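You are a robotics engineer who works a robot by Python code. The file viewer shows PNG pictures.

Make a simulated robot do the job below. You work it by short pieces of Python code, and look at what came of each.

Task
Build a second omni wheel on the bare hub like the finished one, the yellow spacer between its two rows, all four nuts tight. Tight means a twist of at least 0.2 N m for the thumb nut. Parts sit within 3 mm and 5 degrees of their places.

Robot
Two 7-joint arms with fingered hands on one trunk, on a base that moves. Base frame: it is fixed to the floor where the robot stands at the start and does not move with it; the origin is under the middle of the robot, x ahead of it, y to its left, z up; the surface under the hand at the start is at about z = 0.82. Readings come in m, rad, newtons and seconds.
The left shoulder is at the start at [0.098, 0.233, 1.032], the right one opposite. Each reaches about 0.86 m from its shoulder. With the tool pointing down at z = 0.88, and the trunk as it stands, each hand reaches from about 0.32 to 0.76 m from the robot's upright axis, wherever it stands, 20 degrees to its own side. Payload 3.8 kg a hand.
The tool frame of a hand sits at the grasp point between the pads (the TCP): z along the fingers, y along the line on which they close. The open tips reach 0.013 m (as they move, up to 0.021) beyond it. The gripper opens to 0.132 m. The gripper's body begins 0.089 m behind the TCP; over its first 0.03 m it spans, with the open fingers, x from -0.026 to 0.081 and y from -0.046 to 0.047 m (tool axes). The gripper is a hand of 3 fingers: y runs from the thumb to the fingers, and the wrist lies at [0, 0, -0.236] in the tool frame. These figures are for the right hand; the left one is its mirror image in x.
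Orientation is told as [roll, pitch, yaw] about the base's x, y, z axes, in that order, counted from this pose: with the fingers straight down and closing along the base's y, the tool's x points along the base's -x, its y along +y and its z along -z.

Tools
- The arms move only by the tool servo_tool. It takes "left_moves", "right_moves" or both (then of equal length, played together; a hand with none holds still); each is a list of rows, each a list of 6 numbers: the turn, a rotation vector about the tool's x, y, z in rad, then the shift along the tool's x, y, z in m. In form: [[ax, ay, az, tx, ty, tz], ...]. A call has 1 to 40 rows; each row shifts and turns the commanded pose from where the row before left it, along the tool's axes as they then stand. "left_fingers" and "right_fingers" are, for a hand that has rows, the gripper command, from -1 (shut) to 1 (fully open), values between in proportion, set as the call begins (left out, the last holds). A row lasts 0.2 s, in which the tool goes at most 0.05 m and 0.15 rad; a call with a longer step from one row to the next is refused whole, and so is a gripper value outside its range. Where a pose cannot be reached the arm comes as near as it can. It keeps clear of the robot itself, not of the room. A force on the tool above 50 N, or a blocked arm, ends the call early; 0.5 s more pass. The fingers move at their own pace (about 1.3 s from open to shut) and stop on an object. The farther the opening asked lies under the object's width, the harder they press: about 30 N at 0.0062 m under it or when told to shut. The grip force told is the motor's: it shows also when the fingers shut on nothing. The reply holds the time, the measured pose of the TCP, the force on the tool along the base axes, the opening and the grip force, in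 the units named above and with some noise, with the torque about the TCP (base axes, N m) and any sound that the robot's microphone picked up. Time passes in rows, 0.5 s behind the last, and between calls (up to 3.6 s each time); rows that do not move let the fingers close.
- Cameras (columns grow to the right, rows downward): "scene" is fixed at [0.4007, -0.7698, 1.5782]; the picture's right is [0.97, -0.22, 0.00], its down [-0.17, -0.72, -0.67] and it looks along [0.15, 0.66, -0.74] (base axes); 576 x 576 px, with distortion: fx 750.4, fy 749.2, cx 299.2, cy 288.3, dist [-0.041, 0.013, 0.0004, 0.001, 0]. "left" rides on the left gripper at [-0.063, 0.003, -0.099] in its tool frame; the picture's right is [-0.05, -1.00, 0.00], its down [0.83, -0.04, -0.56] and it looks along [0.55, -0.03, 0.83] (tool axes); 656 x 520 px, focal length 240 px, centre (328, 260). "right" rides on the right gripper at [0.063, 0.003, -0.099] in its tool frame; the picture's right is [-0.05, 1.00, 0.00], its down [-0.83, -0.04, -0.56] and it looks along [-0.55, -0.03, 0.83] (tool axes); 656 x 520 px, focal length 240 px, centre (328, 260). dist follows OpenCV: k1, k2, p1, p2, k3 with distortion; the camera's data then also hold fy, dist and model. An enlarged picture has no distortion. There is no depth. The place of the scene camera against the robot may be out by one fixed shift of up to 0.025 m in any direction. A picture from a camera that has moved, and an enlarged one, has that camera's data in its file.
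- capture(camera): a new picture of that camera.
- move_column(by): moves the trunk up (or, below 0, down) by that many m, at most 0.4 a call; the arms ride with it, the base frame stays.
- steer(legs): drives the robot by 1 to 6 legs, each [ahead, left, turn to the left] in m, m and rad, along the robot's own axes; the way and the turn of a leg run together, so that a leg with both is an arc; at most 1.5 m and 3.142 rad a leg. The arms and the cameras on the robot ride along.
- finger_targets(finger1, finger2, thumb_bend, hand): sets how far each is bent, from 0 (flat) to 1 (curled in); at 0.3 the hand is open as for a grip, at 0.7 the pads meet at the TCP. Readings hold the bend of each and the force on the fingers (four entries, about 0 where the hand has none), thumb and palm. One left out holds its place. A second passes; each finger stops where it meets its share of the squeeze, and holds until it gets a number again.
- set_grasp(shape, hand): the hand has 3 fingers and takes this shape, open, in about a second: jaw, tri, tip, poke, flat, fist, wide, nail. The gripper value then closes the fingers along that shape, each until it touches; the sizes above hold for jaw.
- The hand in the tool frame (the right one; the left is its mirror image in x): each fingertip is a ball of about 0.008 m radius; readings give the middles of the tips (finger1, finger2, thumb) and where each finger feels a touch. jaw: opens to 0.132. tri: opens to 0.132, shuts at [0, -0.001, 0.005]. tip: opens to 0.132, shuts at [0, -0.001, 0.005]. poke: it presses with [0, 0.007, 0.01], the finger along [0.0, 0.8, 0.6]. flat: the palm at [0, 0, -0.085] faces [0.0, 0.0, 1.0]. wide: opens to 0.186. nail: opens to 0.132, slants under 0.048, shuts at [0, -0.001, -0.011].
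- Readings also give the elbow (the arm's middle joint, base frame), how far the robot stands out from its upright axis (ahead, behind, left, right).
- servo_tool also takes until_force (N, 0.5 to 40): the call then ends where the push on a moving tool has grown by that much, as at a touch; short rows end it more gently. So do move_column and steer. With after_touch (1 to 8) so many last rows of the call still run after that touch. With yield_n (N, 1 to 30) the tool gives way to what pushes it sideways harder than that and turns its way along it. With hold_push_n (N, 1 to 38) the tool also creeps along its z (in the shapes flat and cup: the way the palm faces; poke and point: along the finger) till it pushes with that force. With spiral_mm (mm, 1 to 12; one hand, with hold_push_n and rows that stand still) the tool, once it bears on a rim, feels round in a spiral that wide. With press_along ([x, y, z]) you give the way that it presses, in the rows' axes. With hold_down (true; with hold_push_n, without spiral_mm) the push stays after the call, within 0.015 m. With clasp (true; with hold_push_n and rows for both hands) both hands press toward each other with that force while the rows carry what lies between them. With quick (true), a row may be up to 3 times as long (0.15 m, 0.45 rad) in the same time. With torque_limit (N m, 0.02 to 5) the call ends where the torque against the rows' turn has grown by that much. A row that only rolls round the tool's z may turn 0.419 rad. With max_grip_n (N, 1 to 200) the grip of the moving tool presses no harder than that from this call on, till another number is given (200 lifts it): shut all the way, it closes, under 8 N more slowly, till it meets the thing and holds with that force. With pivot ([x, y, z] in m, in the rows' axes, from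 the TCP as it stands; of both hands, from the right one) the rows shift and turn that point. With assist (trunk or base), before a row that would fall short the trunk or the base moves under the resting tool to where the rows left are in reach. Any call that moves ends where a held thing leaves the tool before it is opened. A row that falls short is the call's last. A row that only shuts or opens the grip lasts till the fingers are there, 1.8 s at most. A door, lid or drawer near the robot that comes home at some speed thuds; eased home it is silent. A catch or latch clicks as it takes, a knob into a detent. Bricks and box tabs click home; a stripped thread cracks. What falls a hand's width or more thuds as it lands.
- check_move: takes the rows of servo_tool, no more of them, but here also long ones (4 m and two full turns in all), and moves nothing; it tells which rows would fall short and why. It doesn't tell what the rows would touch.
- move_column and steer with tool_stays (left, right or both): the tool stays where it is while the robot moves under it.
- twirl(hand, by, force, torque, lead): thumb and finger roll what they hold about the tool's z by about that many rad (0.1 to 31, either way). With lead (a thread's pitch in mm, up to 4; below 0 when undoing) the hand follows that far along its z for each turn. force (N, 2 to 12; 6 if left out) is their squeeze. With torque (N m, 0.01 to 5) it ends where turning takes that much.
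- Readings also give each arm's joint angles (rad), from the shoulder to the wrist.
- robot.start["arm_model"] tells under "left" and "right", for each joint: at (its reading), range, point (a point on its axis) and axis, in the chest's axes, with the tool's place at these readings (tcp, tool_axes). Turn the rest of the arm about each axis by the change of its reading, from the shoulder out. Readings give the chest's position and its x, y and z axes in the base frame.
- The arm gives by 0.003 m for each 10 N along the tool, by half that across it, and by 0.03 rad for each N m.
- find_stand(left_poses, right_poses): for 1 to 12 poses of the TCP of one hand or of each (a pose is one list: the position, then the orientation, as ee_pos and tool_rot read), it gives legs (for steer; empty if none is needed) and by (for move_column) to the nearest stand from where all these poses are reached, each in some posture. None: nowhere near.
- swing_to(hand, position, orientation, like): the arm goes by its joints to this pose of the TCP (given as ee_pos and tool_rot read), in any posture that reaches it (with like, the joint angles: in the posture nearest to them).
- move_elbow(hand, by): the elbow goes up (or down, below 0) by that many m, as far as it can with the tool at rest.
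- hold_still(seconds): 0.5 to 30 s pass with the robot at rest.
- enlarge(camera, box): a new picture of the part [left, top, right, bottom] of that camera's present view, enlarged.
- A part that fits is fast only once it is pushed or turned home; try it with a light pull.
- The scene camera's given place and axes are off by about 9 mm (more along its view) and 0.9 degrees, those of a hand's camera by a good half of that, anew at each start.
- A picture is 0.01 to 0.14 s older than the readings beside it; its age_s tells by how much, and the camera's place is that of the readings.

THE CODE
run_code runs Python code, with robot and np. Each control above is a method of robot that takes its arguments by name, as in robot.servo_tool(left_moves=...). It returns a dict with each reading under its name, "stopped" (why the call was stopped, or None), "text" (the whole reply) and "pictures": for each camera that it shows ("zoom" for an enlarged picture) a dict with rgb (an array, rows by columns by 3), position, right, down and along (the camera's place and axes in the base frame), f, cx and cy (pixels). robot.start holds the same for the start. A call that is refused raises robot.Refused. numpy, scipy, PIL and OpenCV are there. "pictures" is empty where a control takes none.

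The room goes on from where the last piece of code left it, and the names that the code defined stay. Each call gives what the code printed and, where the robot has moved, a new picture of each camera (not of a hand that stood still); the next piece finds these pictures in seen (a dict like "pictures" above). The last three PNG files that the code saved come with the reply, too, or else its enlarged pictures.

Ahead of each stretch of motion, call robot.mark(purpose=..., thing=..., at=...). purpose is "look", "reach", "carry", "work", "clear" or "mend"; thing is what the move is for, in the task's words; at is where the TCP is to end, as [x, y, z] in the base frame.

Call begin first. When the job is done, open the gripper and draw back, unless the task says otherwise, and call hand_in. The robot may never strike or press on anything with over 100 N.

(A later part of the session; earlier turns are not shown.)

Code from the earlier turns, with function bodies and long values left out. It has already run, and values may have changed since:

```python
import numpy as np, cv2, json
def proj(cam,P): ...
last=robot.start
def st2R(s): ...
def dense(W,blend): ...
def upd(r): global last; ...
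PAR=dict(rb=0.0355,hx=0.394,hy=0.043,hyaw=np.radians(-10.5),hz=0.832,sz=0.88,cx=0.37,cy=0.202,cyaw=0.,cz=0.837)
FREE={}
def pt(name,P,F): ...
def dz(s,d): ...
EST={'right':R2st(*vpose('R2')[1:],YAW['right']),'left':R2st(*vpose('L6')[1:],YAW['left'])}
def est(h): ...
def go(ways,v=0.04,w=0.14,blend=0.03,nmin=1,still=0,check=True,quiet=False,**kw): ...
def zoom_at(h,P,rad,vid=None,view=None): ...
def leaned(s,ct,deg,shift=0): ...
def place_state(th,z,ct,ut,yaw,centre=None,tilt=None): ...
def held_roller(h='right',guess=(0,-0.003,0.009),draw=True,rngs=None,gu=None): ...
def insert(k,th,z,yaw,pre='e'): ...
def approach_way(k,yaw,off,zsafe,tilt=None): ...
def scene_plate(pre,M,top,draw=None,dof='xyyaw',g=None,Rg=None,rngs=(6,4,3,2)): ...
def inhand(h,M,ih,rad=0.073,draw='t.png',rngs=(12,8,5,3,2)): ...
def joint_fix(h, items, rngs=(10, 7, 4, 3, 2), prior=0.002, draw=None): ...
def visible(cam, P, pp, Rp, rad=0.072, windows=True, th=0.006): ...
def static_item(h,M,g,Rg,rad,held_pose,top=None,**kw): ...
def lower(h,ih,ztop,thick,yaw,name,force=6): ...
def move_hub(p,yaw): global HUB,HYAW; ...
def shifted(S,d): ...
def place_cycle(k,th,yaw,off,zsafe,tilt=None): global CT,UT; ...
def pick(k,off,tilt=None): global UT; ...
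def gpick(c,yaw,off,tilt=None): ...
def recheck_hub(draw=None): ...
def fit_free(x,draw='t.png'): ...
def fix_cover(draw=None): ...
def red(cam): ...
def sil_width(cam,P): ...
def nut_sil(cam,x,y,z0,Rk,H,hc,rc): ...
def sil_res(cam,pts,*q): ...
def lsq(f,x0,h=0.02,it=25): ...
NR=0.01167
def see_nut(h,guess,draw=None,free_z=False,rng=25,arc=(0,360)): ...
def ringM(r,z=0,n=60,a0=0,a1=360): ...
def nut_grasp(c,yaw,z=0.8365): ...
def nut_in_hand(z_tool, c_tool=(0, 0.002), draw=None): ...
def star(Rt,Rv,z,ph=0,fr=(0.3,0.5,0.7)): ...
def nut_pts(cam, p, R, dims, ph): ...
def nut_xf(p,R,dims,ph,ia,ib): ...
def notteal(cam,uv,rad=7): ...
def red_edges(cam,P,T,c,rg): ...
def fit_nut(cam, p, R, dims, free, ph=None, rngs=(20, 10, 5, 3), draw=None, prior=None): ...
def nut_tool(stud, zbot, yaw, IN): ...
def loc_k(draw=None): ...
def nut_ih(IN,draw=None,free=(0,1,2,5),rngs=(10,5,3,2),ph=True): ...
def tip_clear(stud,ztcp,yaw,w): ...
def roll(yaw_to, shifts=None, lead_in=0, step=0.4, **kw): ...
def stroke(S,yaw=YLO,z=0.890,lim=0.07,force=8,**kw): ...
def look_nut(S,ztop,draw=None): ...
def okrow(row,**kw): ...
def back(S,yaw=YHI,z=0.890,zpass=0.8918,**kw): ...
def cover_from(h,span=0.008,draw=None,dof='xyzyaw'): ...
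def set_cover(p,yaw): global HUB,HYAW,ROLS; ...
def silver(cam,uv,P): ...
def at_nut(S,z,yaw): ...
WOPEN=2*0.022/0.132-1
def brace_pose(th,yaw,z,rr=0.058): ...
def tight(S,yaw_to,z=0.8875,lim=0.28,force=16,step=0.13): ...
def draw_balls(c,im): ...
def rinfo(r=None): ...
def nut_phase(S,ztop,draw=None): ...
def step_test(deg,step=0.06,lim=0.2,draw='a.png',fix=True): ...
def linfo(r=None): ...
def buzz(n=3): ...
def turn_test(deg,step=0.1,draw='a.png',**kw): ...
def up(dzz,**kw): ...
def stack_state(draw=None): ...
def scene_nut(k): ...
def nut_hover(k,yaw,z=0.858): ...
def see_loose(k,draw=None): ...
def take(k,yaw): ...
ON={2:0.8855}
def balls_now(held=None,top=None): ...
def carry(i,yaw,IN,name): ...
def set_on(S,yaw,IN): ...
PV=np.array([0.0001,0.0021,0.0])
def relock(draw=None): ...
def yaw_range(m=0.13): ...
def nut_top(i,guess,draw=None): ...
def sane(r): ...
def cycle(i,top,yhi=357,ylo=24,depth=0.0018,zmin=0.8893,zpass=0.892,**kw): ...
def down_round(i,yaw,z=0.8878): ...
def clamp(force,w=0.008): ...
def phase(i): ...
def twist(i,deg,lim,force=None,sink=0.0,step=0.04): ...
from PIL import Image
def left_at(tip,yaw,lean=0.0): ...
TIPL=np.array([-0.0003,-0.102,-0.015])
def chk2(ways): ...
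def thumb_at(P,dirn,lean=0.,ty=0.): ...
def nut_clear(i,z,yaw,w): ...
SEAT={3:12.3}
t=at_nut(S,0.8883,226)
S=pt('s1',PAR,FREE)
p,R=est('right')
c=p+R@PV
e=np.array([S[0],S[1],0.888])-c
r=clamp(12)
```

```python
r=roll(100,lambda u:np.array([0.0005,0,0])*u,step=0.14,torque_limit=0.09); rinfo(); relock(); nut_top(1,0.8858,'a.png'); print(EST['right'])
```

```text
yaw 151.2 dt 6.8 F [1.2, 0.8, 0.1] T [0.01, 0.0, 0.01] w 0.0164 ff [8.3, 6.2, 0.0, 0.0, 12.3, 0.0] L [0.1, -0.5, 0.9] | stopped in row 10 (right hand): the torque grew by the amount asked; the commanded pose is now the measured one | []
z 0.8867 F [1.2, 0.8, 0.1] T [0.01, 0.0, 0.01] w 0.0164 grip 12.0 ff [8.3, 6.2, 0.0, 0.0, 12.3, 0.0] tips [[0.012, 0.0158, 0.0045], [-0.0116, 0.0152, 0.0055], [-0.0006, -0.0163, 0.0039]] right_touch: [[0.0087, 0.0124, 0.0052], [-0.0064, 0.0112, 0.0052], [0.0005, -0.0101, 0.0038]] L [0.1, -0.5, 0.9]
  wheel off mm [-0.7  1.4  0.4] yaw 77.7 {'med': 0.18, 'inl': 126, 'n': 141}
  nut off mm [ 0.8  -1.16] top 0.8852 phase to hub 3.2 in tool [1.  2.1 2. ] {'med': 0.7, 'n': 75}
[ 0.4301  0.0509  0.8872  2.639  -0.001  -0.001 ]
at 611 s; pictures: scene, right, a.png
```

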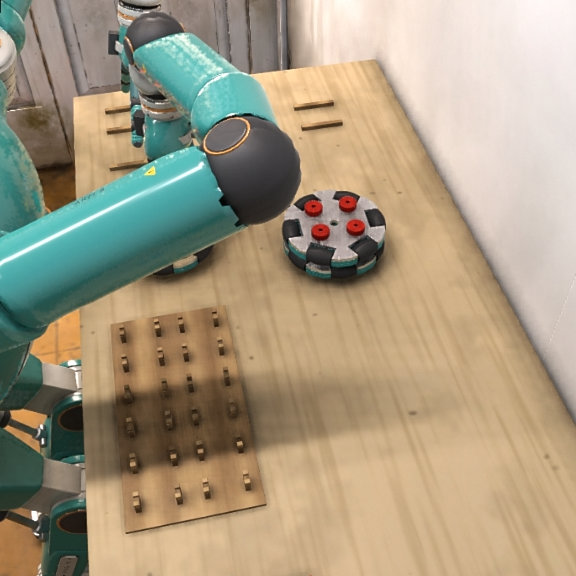

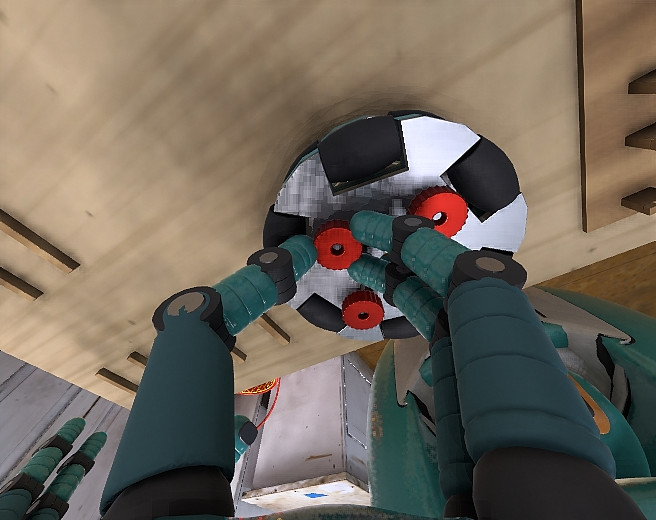

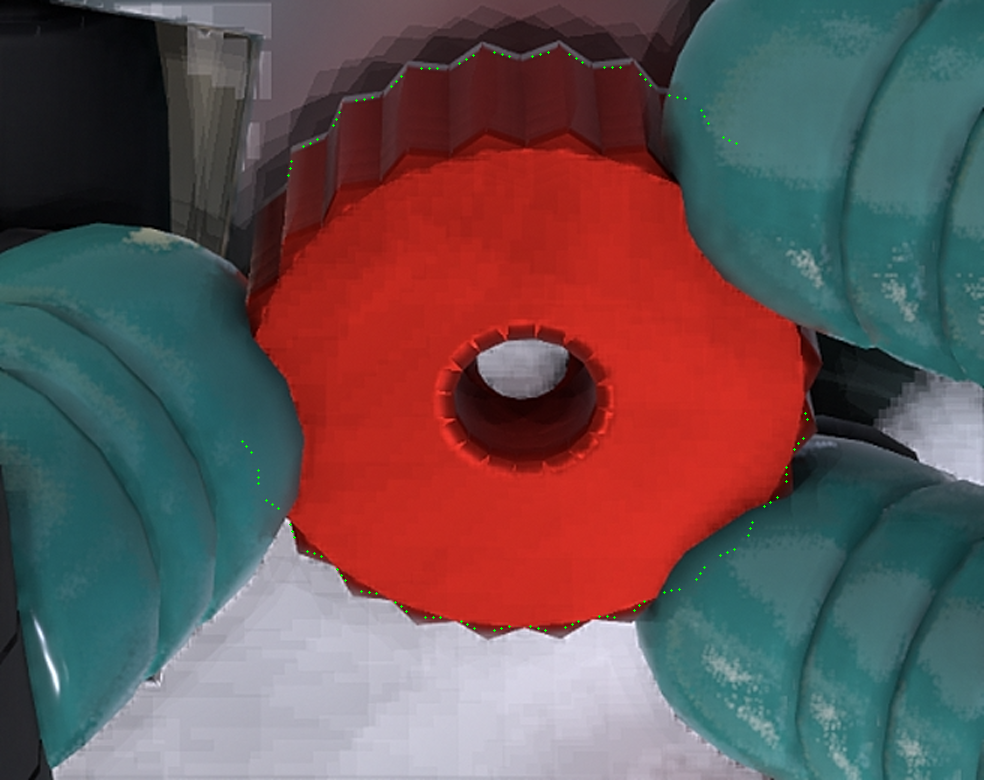

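```python
SEAT[1]=3.2; ON[1]=0.8856
def seg(a,b,r0,r1,n=8): 
    u=np.linspace(0,1,n)[:,None]; return np.c_[np.array(a)*(1-u)+np.array(b)*u,(r0*(1-u)+r1*u)]
def body(sx):
    B=[[x,y,z,0.014] for x in(-0.012,0.012) for y in(-0.033,-0.011,0.011,0.033) for z in(-0.103,-0.125,-0.147)]
    B+=[[sx*0.063,0.003,-0.104,0.022]]+[[0,0,z,0.045] for z in(-0.17,-0.2,-0.236)]
    return np.array(B)
def right_balls(w=0.016):
    e=(w-0.016)/2; B=[body(1)]
    for x,sg in((0.012,1),(-0.012,1),(0,-1)):
        P=[[x,sg*0.036,-0.108],[x,sg*(0.058+e/2),-0.05],[x,sg*(0.036+e),-0.014],[x,sg*(0.016+e),0.005]]; rr=[0.013,0.013,0.011,0.009]
        B+=[seg(P[k],P[k+1],rr[k],rr[k+1]) for k in range(3)]
    return np.vstack(B)
LB=np.vstack([body(-1),seg([0,-0.036,-0.108],TIPL,0.013,0.009,16)])
def hands_clear(sr,sl,w=0.016):
    A=right_balls(w); a=A[:,:3]@st2R(sr).T+sr[:3]; b=LB[:,:3]@st2R(sl).T+sl[:3]
    return float((np.linalg.norm(a[:,None]-b[None],axis=2)-A[:,3,None]-LB[None,:,3]).min()*1e3)
S4=pt('s4',PAR,FREE); S=pt('s1',PAR,FREE); print(S4,S)
for dirn,lean,ty in((88,10,12),(90,13,10),(93,13,12)):
    Pn=np.array([S4[0]-0.003,S4[1]+0.002,0.8935]); tl=thumb_at(Pn,dirn,lean,ty)
    print(dirn,lean,ty,chk2({'left':[dz(tl,0.012),tl]})[:150])
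    for i in (1,2,3):
        Si=pt('s%d'%i,PAR,FREE); print('  s',i,[(y,round(hands_clear(at_nut(Si,0.8885,y),tl))) for y in (range(200,100,-10) if i==1 else range(120,20,-10))])
for i in (1,2,3,4):
    Si=pt('s%d'%i,PAR,FREE); print('s',i,[(y,round(float(tip_clear(Si,0.8883,y,0.016)),1),round(float(min(tip_clear(Si,0.8883,y,0.022),nut_clear(i,0.8883,y,0.022))),1)) for y in (range(200,100,-10) if i in(1,4) else range(120,20,-10))])
```

```text
[0.3822 0.0599 0.8811] [0.4292 0.0497 0.8811]
88 10 12 every row is in reach
  s 1 [(200, -7), (190, 3), (180, 13), (170, 22), (160, 23), (150, 19), (140, 15), (130, 10), (120, 5), (110, 1)]
  s 2 [(120, 42), (110, 39), (100, 34), (90, 28), (80, 23), (70, 19), (60, 16), (50, 14), (40, 15), (30, 16)]
  s 3 [(120, 19), (110, 25), (100, 29), (90, 26), (80, 23), (70, 19), (60, 15), (50, 11), (40, 6), (30, 1)]
90 13 10 every row is in reach
  s 1 [(200, -3), (190, 7), (180, 17), (170, 26), (160, 23), (150, 19), (140, 15), (130, 10), (120, 5), (110, 1)]
  s 2 [(120, 42), (110, 39), (100, 34), (90, 28), (80, 23), (70, 19), (60, 16), (50, 14), (40, 16), (30, 17)]
  s 3 [(120, 19), (110, 25), (100, 29), (90, 26), (80, 23), (70, 19), (60, 15), (50, 11), (40, 6), (30, 1)]
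93 13 12 every row is in reach
  s 1 [(200, -2), (190, 8), (180, 18), (170, 26), (160, 23), (150, 19), (140, 15), (130, 10), (120, 5), (110, 1)]
  s 2 [(120, 42), (110, 39), (100, 34), (90, 28), (80, 23), (70, 19), (60, 16), (50, 14), (40, 16), (30, 17)]
  s 3 [(120, 19), (110, 25), (100, 29), (90, 26), (80, 23), (70, 19), (60, 15), (50, 11), (40, 6), (30, 1)]
s 1 [(200, 6.6, 0.0), (190, 4.5, -0.3), (180, 2.8, 1.2), (170, 1.6, 0.5), (160, 0.7, -0.3), (150, 0.4, -0.6), (140, 0.4, -0.6), (130, 0.8, -0.1), (120, 1.6, 0.7), (110, 2.5, 0.0)]
s 2 [(120, 1.3, 1.0), (110, 2.8, -0.0), (100, 4.7, -0.3), (90, 6.9, 1.1), (80, 7.3, 3.2), (70, 8.0, 2.1), (60, 5.8, 0.1), (50, 4.0, -0.4), (40, 2.8, 0.8), (30, 2.0, 1.1)]
s 3 [(120, -0.4, -1.5), (110, -0.7, -1.6), (100, -0.6, -1.2), (90, -0.0, -0.4), (80, 0.9, -0.9), (70, 1.7, -0.5), (60, 3.2, 1.7), (50, 5.1, 5.3), (40, 7.5, 5.3), (30, 6.6, 2.0)]
s 4 [(200, 0.9, -0.0), (190, 0.5, -0.5), (180, 0.5, -0.5), (170, 0.9, -0.1), (160, 1.8, 0.8), (150, 3.1, 0.1), (140, 4.9, -0.4), (130, 5.8, 0.8), (120, 6.1, 3.6), (110, 6.9, 5.2)]
at 611 s; pictures: scene
```

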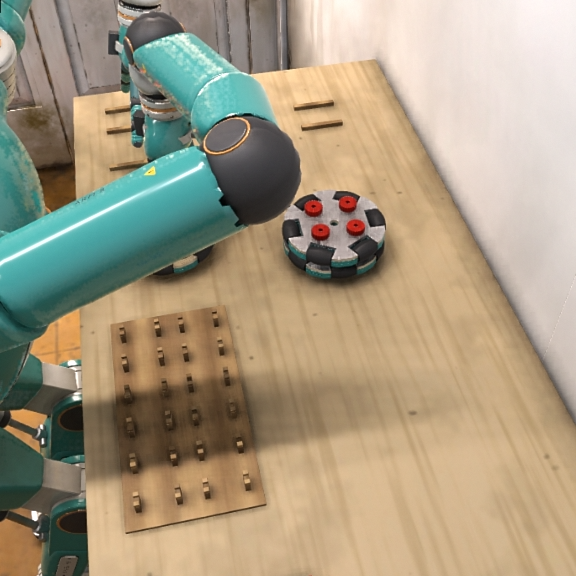

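```python
Pn=np.array([S4[0]-0.003,S4[1]+0.002,0.8935]); tl=thumb_at(Pn,90,13,10); hl=dz(tl,0.011)
s=EST['right'].copy(); tr=at_nut(S,0.8887,182)
r=upd(robot.servo_tool(right_moves=[[0,0,0,0,0,-0.0008]],right_fingers=WOPEN)); rinfo(); EST['right'][2]+=0.0008
a=at_nut(S,0.8900,160)
robot.mark(purpose='reach',thing='second thumb nut, to steady the wheel',at=[float(x) for x in tl[:3]])
l0=EST['left'].copy(); lm=l0+0.7*(hl-l0); lm[2]=hl[2]+0.008
print(min(hands_clear(tr,l0+(hl-l0)*u,0.022) for u in np.linspace(0,1,10)))
r=go({'right':[a,tr],'left':[lm,hl]},v=0.015,w=0.1,blend=0.004); rinfo(); linfo()
relock('a.png'); S=pt('s1',PAR,FREE); p,R=est('right'); print((np.array([S[0],S[1],0.8885])-(p+R@PV))*1e3)
S4=pt('s4',PAR,FREE); cam=zoom_at('left',[S4[0],S4[1],0.888],0.03); Image.fromarray(cam['rgb']).save('b.png')
```

```text
z 0.888 F [0.6, -0.3, 1.3] T [-0.02, 0.01, -0.05] w 0.0205 grip 0.0 ff [0.1, 0.2, 0.0, 0.1, 3.7, 0.0] tips [[0.0119, 0.0183, 0.0051], [-0.0118, 0.0171, 0.0047], [0.0, -0.0198, 0.0045]] right_touch: [-, -, [0.002, -0.0168, 0.01]] L [0.6, 0.1, -0.3]
15.139130955007802
right pos [0.4283 0.0502 0.8872] yaw/tx/ty [181.98  -0.17  -0.17] F [0.6, -1.8, -0.1] T [0.05, 0.01, 0.01] w 0.0221 grip 0.1 stop None
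left pos [0.375  0.1587 0.8667] yaw/tx/ty [ 0.12 12.99 10.06] F [-0.9, 0.1, 0.4] T [0.0, 0.03, -0.02] w 0.1846 grip 0.1 stop None
z 0.8872 F [0.6, -1.8, -0.1] T [0.05, 0.01, 0.01] w 0.0221 grip 0.1 ff [0.7, 0.7, 0.1, 0.1, 0.0, 0.0] tips [[0.0109, 0.0188, 0.005], [-0.0124, 0.0182, 0.0048], [0.0, -0.0198, 0.0045]] right_touch: [[0.0081, 0.0131, 0.0052], [-0.0067, 0.0122, 0.0045], -] L [-0.9, 0.1, 0.4]
614.4 L z 0.8667 [-0.9, 0.1, 0.4] None pad 0.0 None
  wheel off mm [ 0.  -0.1 -0.5] yaw 77.7 {'med': 0.29, 'inl': 109, 'n': 135}
[ 0.3136  0.557  -0.1328]
at 614 s; pictures: scene, right, left, a.png, b.png
```

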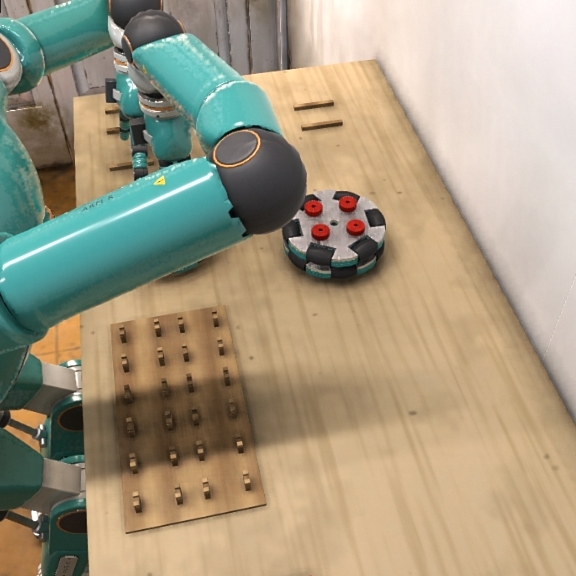

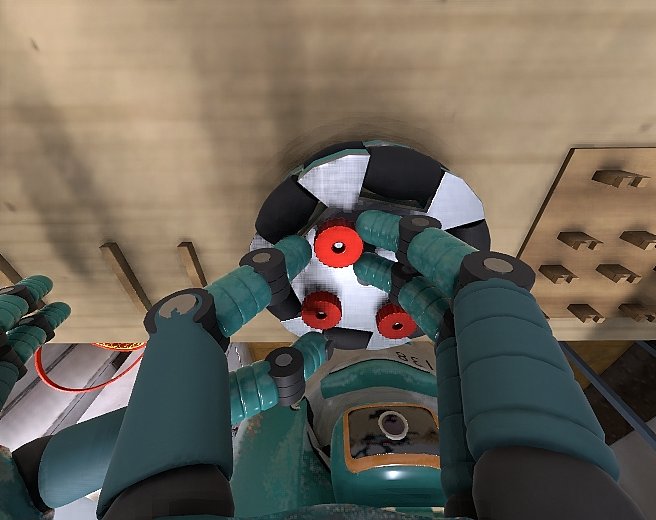

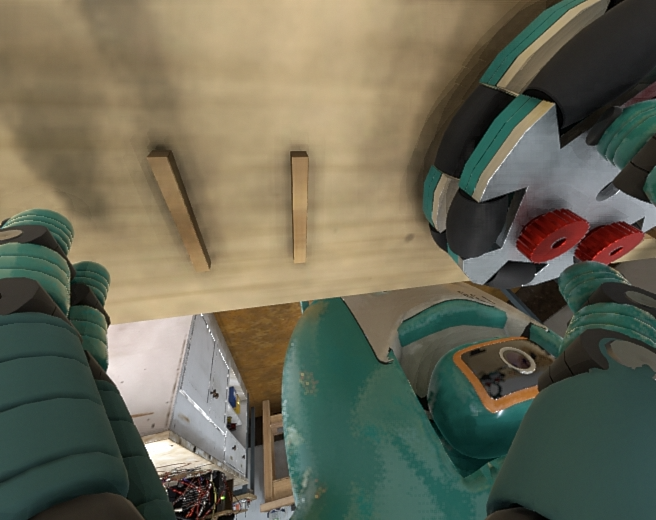

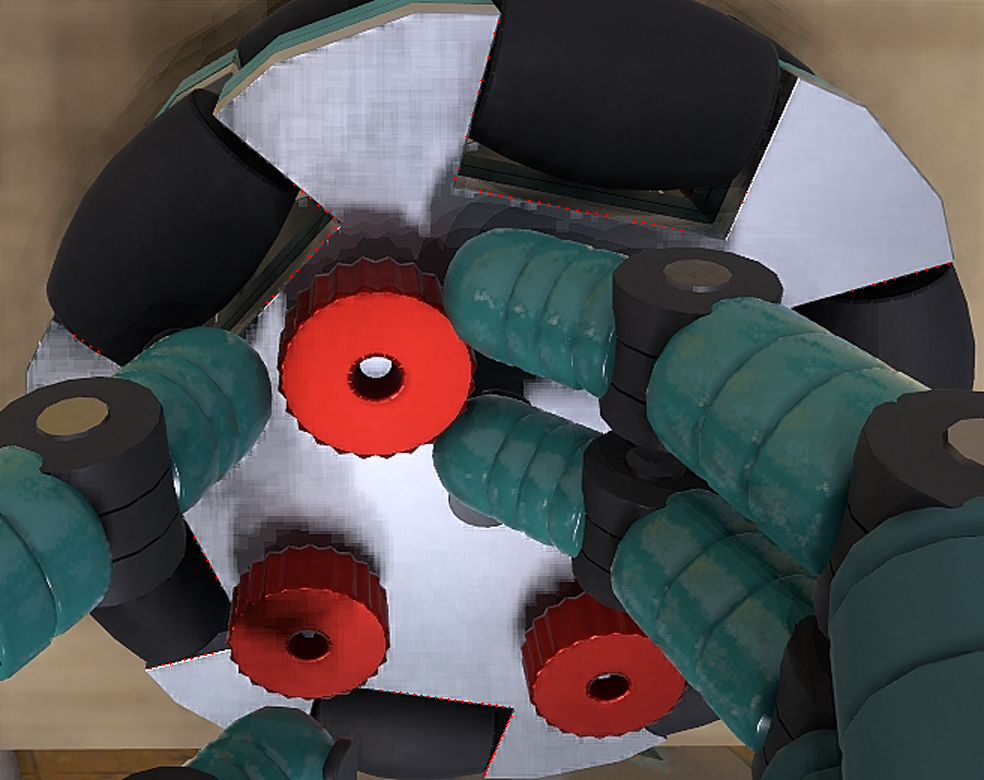

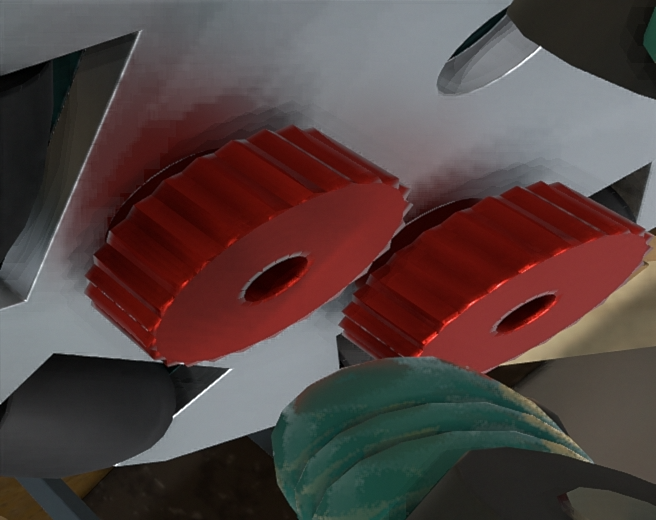

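```python
from PIL import ImageDraw
pl,Rl=est('left'); tipw=pl+Rl@np.array(last['left_fingertips'][2]); print('tip',tipw,'S4',S4)
ims=[]
for h in ('right','left'):
    cam=zoom_at(h,[S4[0],S4[1],0.895],0.035); im=Image.fromarray(cam['rgb']); d=ImageDraw.Draw(im)
    th=np.linspace(0,2*np.pi,40); ring=np.c_[S4[0]+NR*np.cos(th),S4[1]+NR*np.sin(th),np.full(40,0.8855)]
    for u,v in proj(cam,ring): d.ellipse([u-1,v-1,u+1,v+1],fill='yellow')
    v=tipw-cam['position']; v/=np.linalg.norm(v); e1=np.cross(v,[0,0,1]); e1/=np.linalg.norm(e1); e2=np.cross(v,e1)
    for u,v_ in proj(cam,tipw+0.0085*(np.cos(th)[:,None]*e1+np.sin(th)[:,None]*e2)): d.ellipse([u-1,v_-1,u+1,v_+1],fill='magenta')
    ims.append(im)
ims[0].save('a.png'); ims[1].save('b.png')
```

```text
tip [0.3796 0.0622 0.9042] S4 [0.3822 0.0599 0.8811]
at 614 s; pictures: a.png, b.png
```

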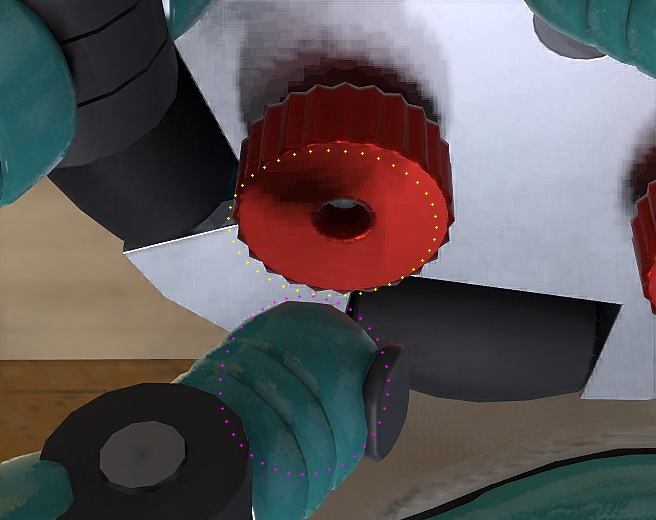

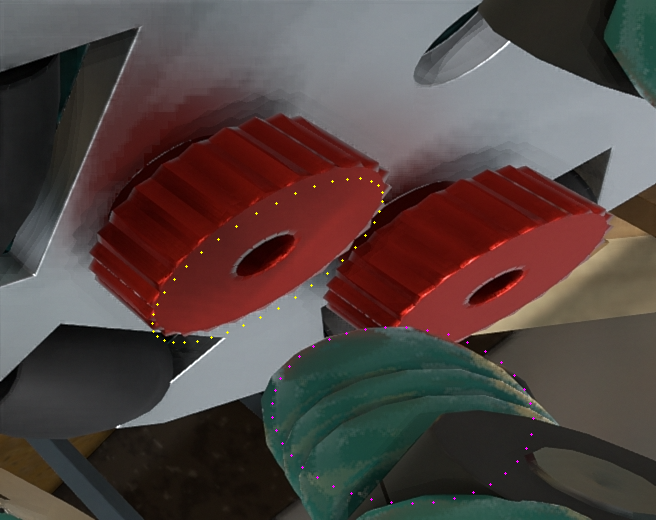

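```python
t=thumb_at([S4[0]-0.002,S4[1]+0.000,0.8885],90,13,10)
robot.mark(purpose='work',thing='second thumb nut, to steady the wheel',at=[float(x) for x in t[:3]])
r=go({'left':[t]},v=0.003,w=0.05,until_force=6); linfo(); print(r['left_finger forces'],r['left_fingertips'],r.get('left_touch'))
robot.mark(purpose='work',thing='fourth thumb nut',at=[float(S[0]),float(S[1]),0.888])
r=clamp(14); linfo(); relock(); print('phase',phase(1))
```

```text
Traceback (most recent call last):
  File "code211", line 3, in <module>
    r=go({'left':[t]},v=0.003,w=0.05,until_force=6); linfo(); print(r['left_finger forces'],r['left_fingertips'],r.get('left_touch'))
  File "code33", line 11, in go
    if not c['text'].startswith('every row is in reach'): raise RuntimeError(c['text'])
                                                          ^^^^^^^^^^^^^^^^^^^^^^^^^^^^^
RuntimeError: left hand would fall short: row 6 (row 6: joint 4, 6 at its end (1 is at the shoulder); short by 0.004 m and 0.0 rad; another posture of the arm reaches the last pose; with assist the robot looks for a place from which the rows are in reach)
left fingertips at the last pose, as now bent (base frame): [[0.387, 0.258, 0.838], [0.363, 0.256, 0.841], [0.379, 0.059, 0.888]]
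at 614 s; pictures: scene
```

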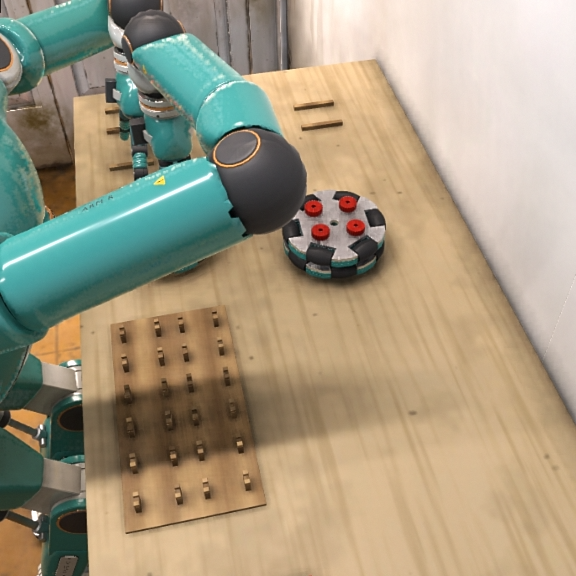

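```python
print(last['left_joint angles'], [j['range'] for j in robot.start['arm_model']['left']['joints']] if 'joints' in robot.start['arm_model']['left'] else '')
t=thumb_at([S4[0]-0.002,S4[1]+0.000,0.8885],90,12,14); t0=dz(t,0.008)
print(hands_clear(EST['right'],t,0.022), chk2({'left':[t0,t]}))
r=go({'left':[t0,t]},v=0.003,w=0.05,blend=0.002,until_force=6); linfo(); print(r['left_finger forces'],r['left_fingertips'],r.get('left_touch'))
robot.mark(purpose='work',thing='fourth thumb nut',at=[float(S[0]),float(S[1]),0.888])
r=clamp(14); linfo(); relock(); print('phase',phase(1))
```

```text
[1.365, 1.185, -0.325, 2.512, -1.147, 1.798, 0.08] 
8.60382678428246 every row is in reach
left pos [0.3741 0.1553 0.8541] yaw/tx/ty [-0.41 12.47 13.81] F [-0.8, -1.4, 3.4] T [-0.37, 0.01, -0.01] w 0.1848 grip 0.0 stop None
616.1 L z 0.8541 [-0.8, -1.4, 3.4] None pad 3.9 [None, None, [-0.0012, -0.0999, -0.0094]]
[0.1, 0.0, 0.0, 0.1, 3.9, 0.0] [[-0.013, 0.1022, -0.013], [0.0115, 0.1001, -0.0106], [-0.0005, -0.102, -0.0159]] [None, None, [-0.0012, -0.0999, -0.0094]]
z 0.887 F [-0.9, 0.0, -0.7] T [0.02, 0.0, -0.02] w 0.0194 grip 14.3 ff [6.2, 4.8, 0.0, 0.0, 10.4, 0.1] tips [[0.0119, 0.0183, 0.0051], [-0.0127, 0.0156, 0.0043], [0.0002, -0.0158, 0.0027]] right_touch: [[0.0081, 0.0128, 0.0047], [-0.0067, 0.0119, 0.004], [0.0005, -0.0098, 0.0039]] L [0.7, -0.9, 5.2]
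617.3 L z 0.8538 [0.7, -0.9, 5.2] [-0.09, 0.44, 2.92] pad 3.6 [None, None, [-0.0013, -0.0998, -0.0089]]
  wheel off mm [ 0.4 -0.3  0.2] yaw 77.7 {'med': 0.25, 'inl': 105, 'n': 126}
phase 3.959958746631017
at 617 s; pictures: scene, left, 1282_zoom.png, 1283_zoom.png
```

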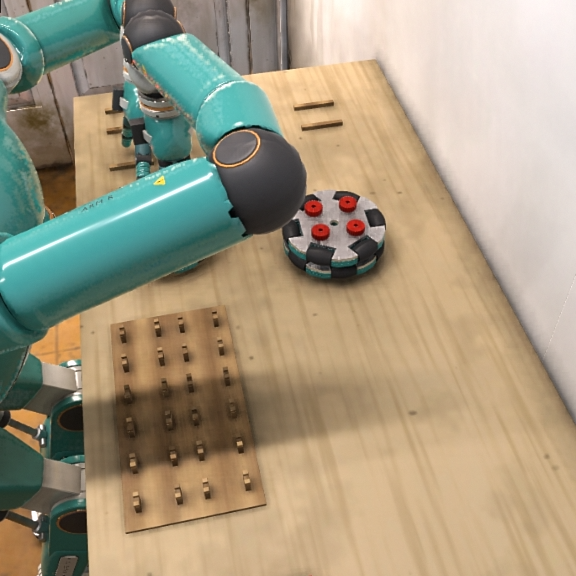

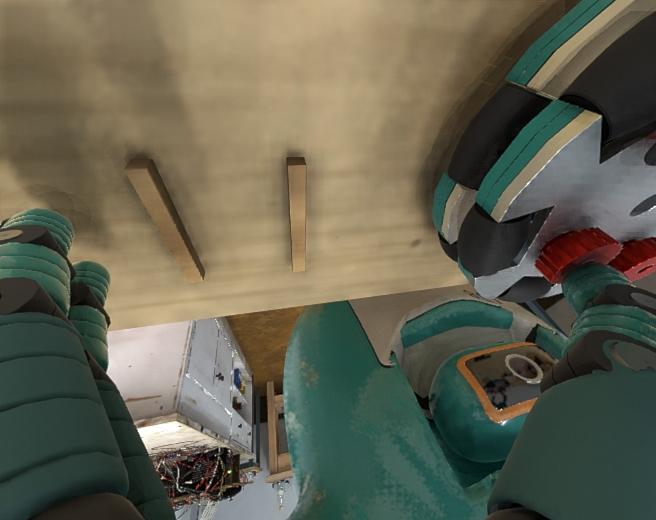

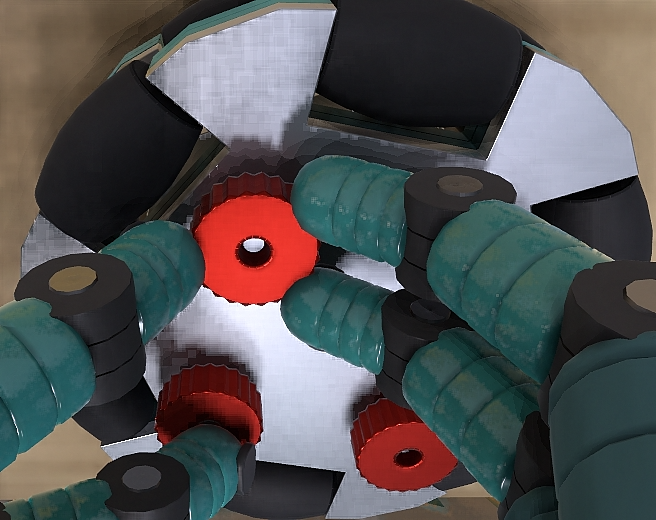

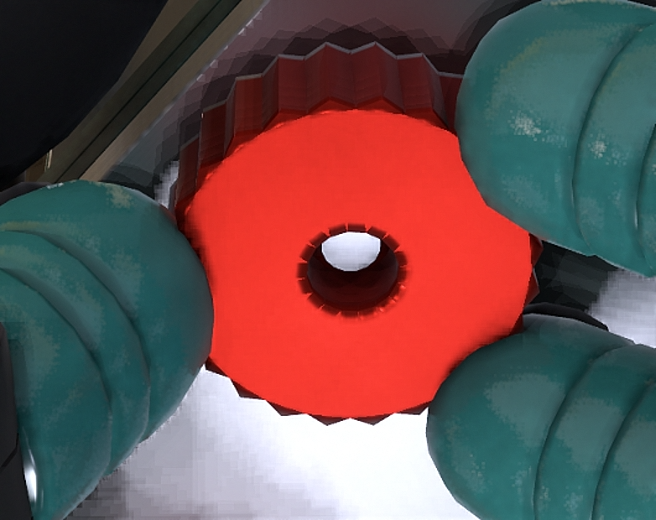

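```python
r=twist(1,56,0.33,force=26,step=0.06); linfo(); print(r['right_touch'])
```

```text
yaw 133.4 dt 5.8 F [-1.2, -1.0, 0.4] T [0.01, -0.01, 0.1] w 0.0137 ff [14.6, 12.0, 0.0, 0.0, 21.4, 0.0] L [0.0, -1.4, 2.0] | stopped in row 16 (right hand): the torque grew by the amount asked; the commanded pose is now the measured one | []
z 0.8931 F [-1.2, -1.0, 0.4] T [0.01, -0.01, 0.1] w 0.0137 grip 26.1 ff [14.6, 12.0, 0.0, 0.0, 21.4, 0.0] tips [[0.0116, 0.015, 0.0043], [-0.012, 0.0123, 0.0043], [-0.0003, -0.0091, 0.0011]] right_touch: [[0.0078, 0.0124, 0.0121], [-0.007, 0.0103, 0.0118], [0.002, -0.0102, 0.011]] L [0.0, -1.4, 2.0]
  wheel off mm [-0.9  0.5 -0.5] yaw 77.0 {'med': 0.2, 'inl': 134, 'n': 150}
  hand -48.5 wheel -0.7 nut on stud (mod 15) -6.1 phase 12.8 TCP z 0.8936
623.1 L z 0.8544 [0.0, -1.4, 2.0] None pad 1.7 [None, None, [-0.0014, -0.1002, -0.0079]]
[[0.0078, 0.0124, 0.0121], [-0.007, 0.0103, 0.0118], [0.002, -0.0102, 0.011]]
at 623 s; pictures: scene, right, 1285_zoom.png, 1287_zoom.png, 1288_zoom.png
```

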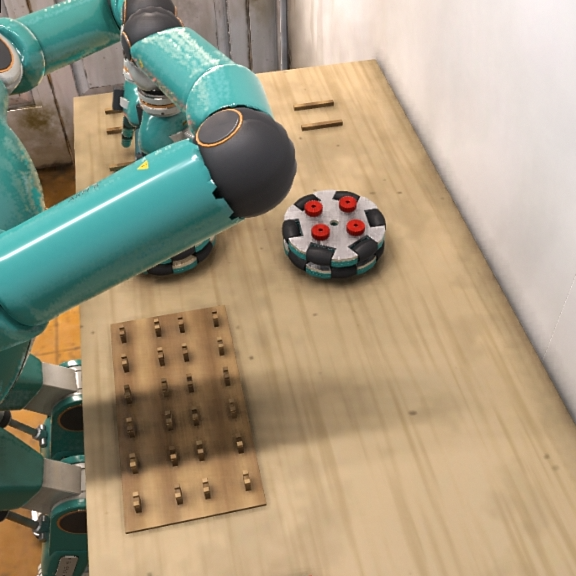

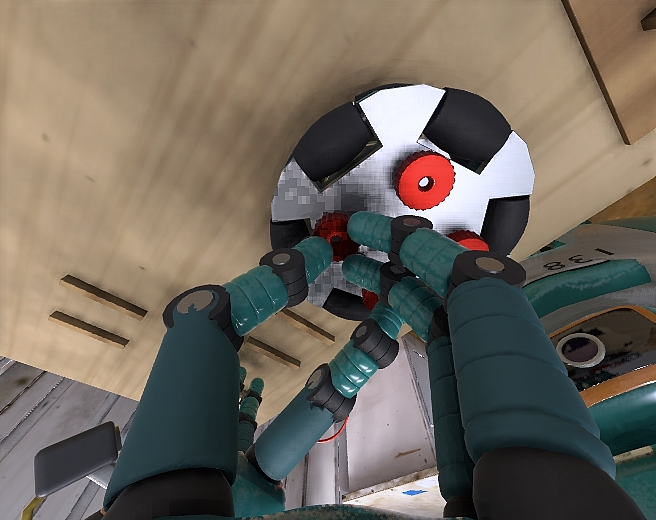

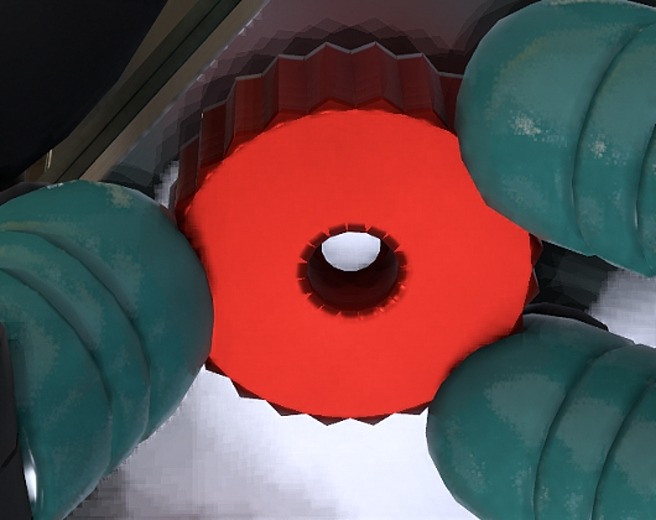

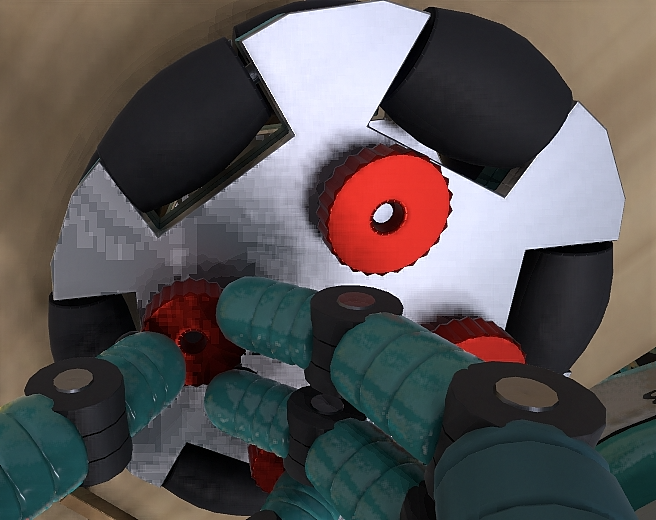

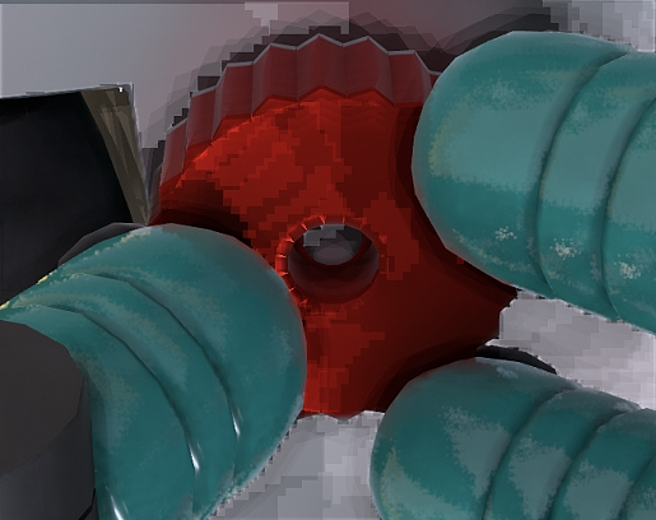

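```python
TIGHT={1:12.8}
sl=EST['left'].copy()
for i in (1,2,3):
    Si=pt('s%d'%i,PAR,FREE); print('s',i,[(y,round(hands_clear(at_nut(Si,0.888,y),sl)),round(float(tip_clear(Si,0.888,y,0.015)),1),round(float(min(tip_clear(Si,0.888,y,0.021),nut_clear(i,0.888,y,0.021))),1)) for y in range(360,10,-10)])
print(EST)
```

```text
s 1 [(360, 1, -0.9, -1.9), (350, 10, -0.6, -1.7), (340, 20, 0.2, -1.1), (330, 28, 1.2, -0.1), (320, 24, 1.7, 0.1), (310, 17, 0.4, -1.1), (300, 12, -0.5, -1.7), (290, 8, -0.9, -1.9), (280, 4, -0.9, -1.6), (270, 0, -0.5, -1.0), (260, -4, 0.2, -0.7), (250, -8, 1.3, -0.3), (240, -10, 2.4, 1.7), (230, -12, 4.2, 5.0), (220, -13, 6.3, 5.6), (210, -13, 7.5, 2.3), (200, -7, 6.7, 0.3), (190, 1, 4.6, 0.0), (180, 11, 2.8, 1.4), (170, 22, 1.6, 0.5), (160, 21, 0.7, -0.4), (150, 17, 0.3, -0.8), (140, 13, 0.3, -0.7), (130, 9, 0.6, -0.3), (120, 5, 1.4, 0.5), (110, 1, 2.4, 0.3), (100, -3, 3.5, 0.0), (90, -5, 5.1, 1.4), (80, -8, 7.2, 3.2), (70, -9, 8.3, 2.4), (60, -10, 5.8, 0.6), (50, -11, 3.6, -0.1), (40, -10, 1.9, 0.9), (30, -11, 0.5, 0.2), (20, -10, -0.4, -1.0)]
s 2 [(360, 17, 0.8, -0.4), (350, 21, 1.2, -0.0), (340, 26, 2.1, 0.9), (330, 31, 3.4, 0.6), (320, 35, 5.1, -0.1), (310, 39, 6.1, 0.9), (300, 42, 6.4, 3.5), (290, 42, 7.2, 5.3), (280, 41, 4.9, 3.6), (270, 38, 3.0, 0.6), (260, 32, 1.7, -0.8), (250, 26, 0.8, -0.4), (240, 20, 0.0, -0.5), (230, 16, -0.4, -1.2), (220, 13, -0.4, -1.5), (210, 13, 0.0, -1.3), (200, 14, 0.9, -0.6), (190, 17, 2.3, 0.6), (180, 23, 1.6, 0.2), (170, 30, 0.8, -0.7), (160, 37, -0.0, -1.2), (150, 43, -0.4, -1.5), (140, 45, -0.4, -1.2), (130, 42, 0.1, -0.5), (120, 39, 1.0, 0.7), (110, 36, 2.4, 0.3), (100, 32, 4.3, -0.1), (90, 27, 6.5, 1.3), (80, 22, 7.3, 3.1), (70, 18, 8.0, 2.2), (60, 15, 5.8, 0.6), (50, 14, 4.0, -0.1), (40, 15, 2.8, 0.9), (30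, 17, 2.0, 1.0), (20, 15, 1.2, 0.1)]
s 3 [(360, -2, 2.9, 1.4), (350, 2, 1.6, 0.5), (340, -2, 0.8, -0.3), (330, -3, 0.4, -0.7), (320, -2, 0.5, -0.6), (310, 1, 0.9, -0.1), (300, 6, 1.7, 0.8), (290, 10, 2.6, 0.3), (280, 14, 3.8, 0.0), (270, 17, 5.5, 1.4), (260, 20, 7.7, 3.2), (250, 23, 7.7, 2.4), (240, 26, 5.8, 0.6), (230, 22, 3.7, -0.1), (220, 17, 1.9, 0.9), (210, 12, 0.6, 0.3), (200, 7, -0.3, -0.9), (190, 1, -0.7, -1.5), (180, -3, -0.7, -1.7), (170, -5, -0.3, -1.5), (160, -3, 0.5, -0.8), (150, 1, 1.4, 0.1), (140, 6, 1.8, 0.1), (130, 11, 0.5, -1.0), (120, 17, -0.4, -1.6), (110, 22, -0.7, -1.7), (100, 26, -0.7, -1.4), (90, 23, -0.3, -0.7), (80, 20, 0.6, -0.7), (70, 17, 1.5, -0.3), (60, 14, 2.8, 1.7), (50, 10, 4.6, 5.2), (40, 6, 6.9, 5.6), (30, 2, 6.8, 2.3), (20, -2, 6.5, 0.3)]
{'right': array([0.4299, 0.0511, 0.8936, 2.329 , 0.005 , 0.002 ]), 'left': array([ 0.3739,  0.1561,  0.8536, -0.0051,  0.2152,  0.242 ])}
at 623 s; pictures: none, as the robot has not moved
```

```python
def hop(i,yaw,name,zh=0.9025,w=0.14):
    S=pt('s%d'%i,PAR,FREE); s=EST['right'].copy(); t=at_nut(S,zh,yaw)
    a=s.copy(); a[2]=0.9045; b=s+0.85*(t-s); b[2]=0.9055; b[3]=s[3]+0.92*(t[3]-s[3])
    D=dense([s,a,b,t],0.004); c=min(hands_clear(x,EST['left'],0.024) for x in D[::max(1,len(D)//60)]); print('hands clear',c); assert c>2
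    robot.mark(purpose='reach',thing=name,at=[float(S[0]),float(S[1]),0.888])
    upd(robot.servo_tool(right_moves=[[0.]*6],right_fingers=WOPEN)); rinfo()
    r=go({'right':[a,b,t]},v=0.015,w=w,blend=0.004); rinfo(); linfo()
    relock('a.png'); S=pt('s%d'%i,PAR,FREE); p,R=est('right'); print('off',(np.array([S[0],S[1],zh])-(p+R@PV))*1e3); return S
S=hop(2,103,'first thumb nut'); print('phase s2',phase(2))
```

```text
hands clear 10.556639230145178
z 0.893 F [0.4, -0.3, -0.3] T [-0.01, 0.02, 0.01] w 0.0227 grip 0.0 ff [0.1, 0.0, 0.1, 0.0, 0.0, 0.0] tips [[0.0114, 0.0197, 0.0042], [-0.012, 0.0195, 0.0058], [0.0004, -0.0207, 0.0038]]  L [0.3, 0.0, 1.7]
right pos [0.4196 0.0044 0.9018] yaw/tx/ty [102.5    0.06  -0.06] F [0.0, -0.1, -0.3] T [0.02, -0.01, 0.04] w 0.0224 grip 0.1 stop None
z 0.9018 F [0.0, -0.1, -0.3] T [0.02, -0.01, 0.04] w 0.0224 grip 0.1 ff [0.0, 0.1, 0.0, 0.1, 0.0, 0.0] tips [[0.0114, 0.0197, 0.0042], [-0.012, 0.0195, 0.0058], [0.0003, -0.0204, 0.0039]]  L [-0.8, 0.5, 1.6]
626.2 L z 0.8541 [-0.8, 0.5, 1.6] None pad 1.1 [None, None, [-0.0003, -0.1014, -0.0079]]
  wheel off mm [-0.4 -0.7  0.4] yaw 77.1 {'med': 0.31, 'inl': 119, 'n': 133}
off [-0.0416 -1.1887  0.6982]
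phase s2 14.888251423501982
at 626 s; pictures: scene, right, a.png
```

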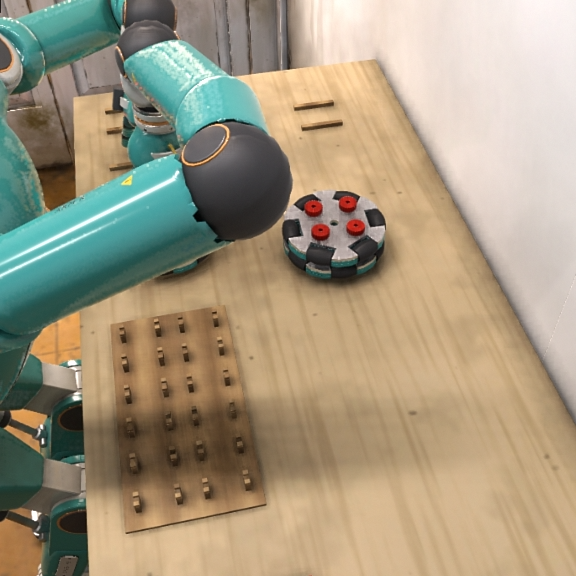

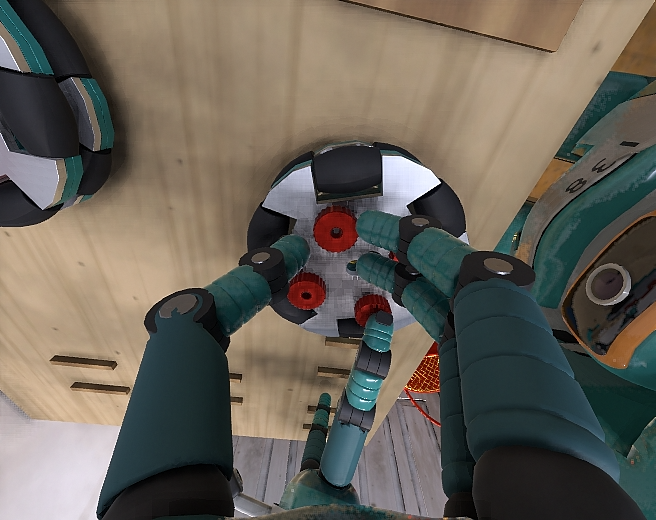

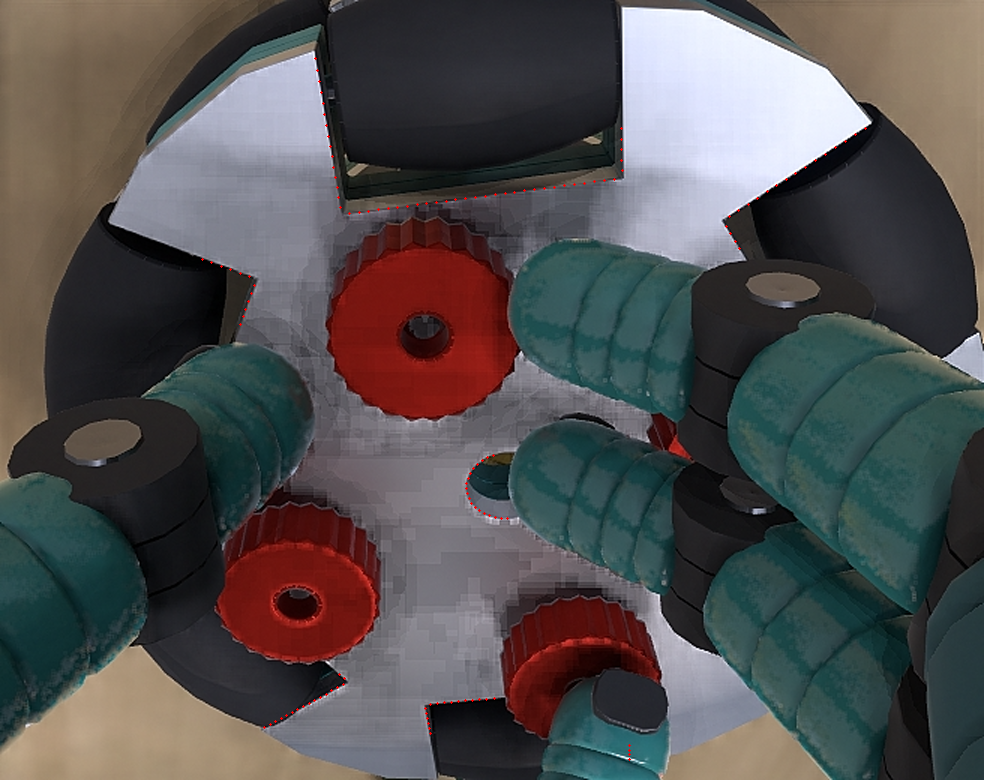

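```python
def settle(i,yaw,z=0.8877,press=0.0):
    pn=nut_top(i,0.8855); ON[i]=0.8855; t=at_nut(pn,z,yaw); ways={'right':[at_nut(pn,EST['right'][2]-0.004,yaw),t]}
    if press: ways['left']=[dz(EST['left'],-press)]
    r=go(ways,v=0.004,w=0.05,blend=0.001,quiet=True); rinfo(); linfo(); relock(); pn=nut_top(i,0.8855); ON[i]=0.8855; print('TCP',EST['right'][2].round(4)); return r
r=settle(2,103,press=0.003)
assert abs(r['right_contact_force'][2])<2.5
robot.mark(purpose='work',thing='first thumb nut',at=[float(S[0]),float(S[1]),0.888])
r=clamp(16); sane(r); linfo()
```

```text
nut off mm [ 0.76 -1.46] top 0.8858 phase to hub 14.9 in tool [ 2.8  2.  16. ] {'med': 0.26, 'n': 109}
z 0.8874 F [0.3, -0.2, 0.9] T [-0.01, 0.02, -0.02] w 0.0224 grip 0.0 ff [0.0, 0.0, 0.1, 0.0, 0.1, 0.1] tips [[0.0114, 0.0197, 0.0042], [-0.012, 0.0195, 0.0058], [0.0003, -0.0204, 0.0039]]  L [0.5, 0.1, 4.7]
627.9 L z 0.8539 [0.5, 0.1, 4.7] None pad 4.6 [None, None, [-0.0003, -0.0998, -0.0089]]
  wheel off mm [ 0.4  0.7 -0.7] yaw 76.8 {'med': 0.21, 'inl': 101, 'n': 112}
  nut off mm [ 0.73 -1.27] top 0.8855 phase to hub 14.9 in tool [-0.9  1.7  2.9] {'med': 0.38, 'n': 109}
TCP 0.8883
z 0.8867 F [0.6, -0.9, -0.4] T [-0.01, 0.02, -0.02] w 0.0168 grip 16.3 ff [6.2, 7.2, 0.1, 0.0, 14.0, 0.0] tips [[0.0118, 0.0138, 0.0048], [-0.0121, 0.0156, 0.0046], [-0.0002, -0.0159, 0.0047]] right_touch: [[0.0066, 0.0113, 0.0051], [-0.0078, 0.0122, 0.0055], [-0.0005, -0.0105, 0.0037]] L [0.0, 0.3, 4.1]
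628.9 L z 0.8537 [0.0, 0.3, 4.1] [0.09, -0.04, 4.21] pad 4.1 [None, None, [0.0, -0.1009, -0.0088]]
at 629 s; pictures: scene, right, 1296_zoom.png, 1299_zoom.png, 1300_zoom.png
```

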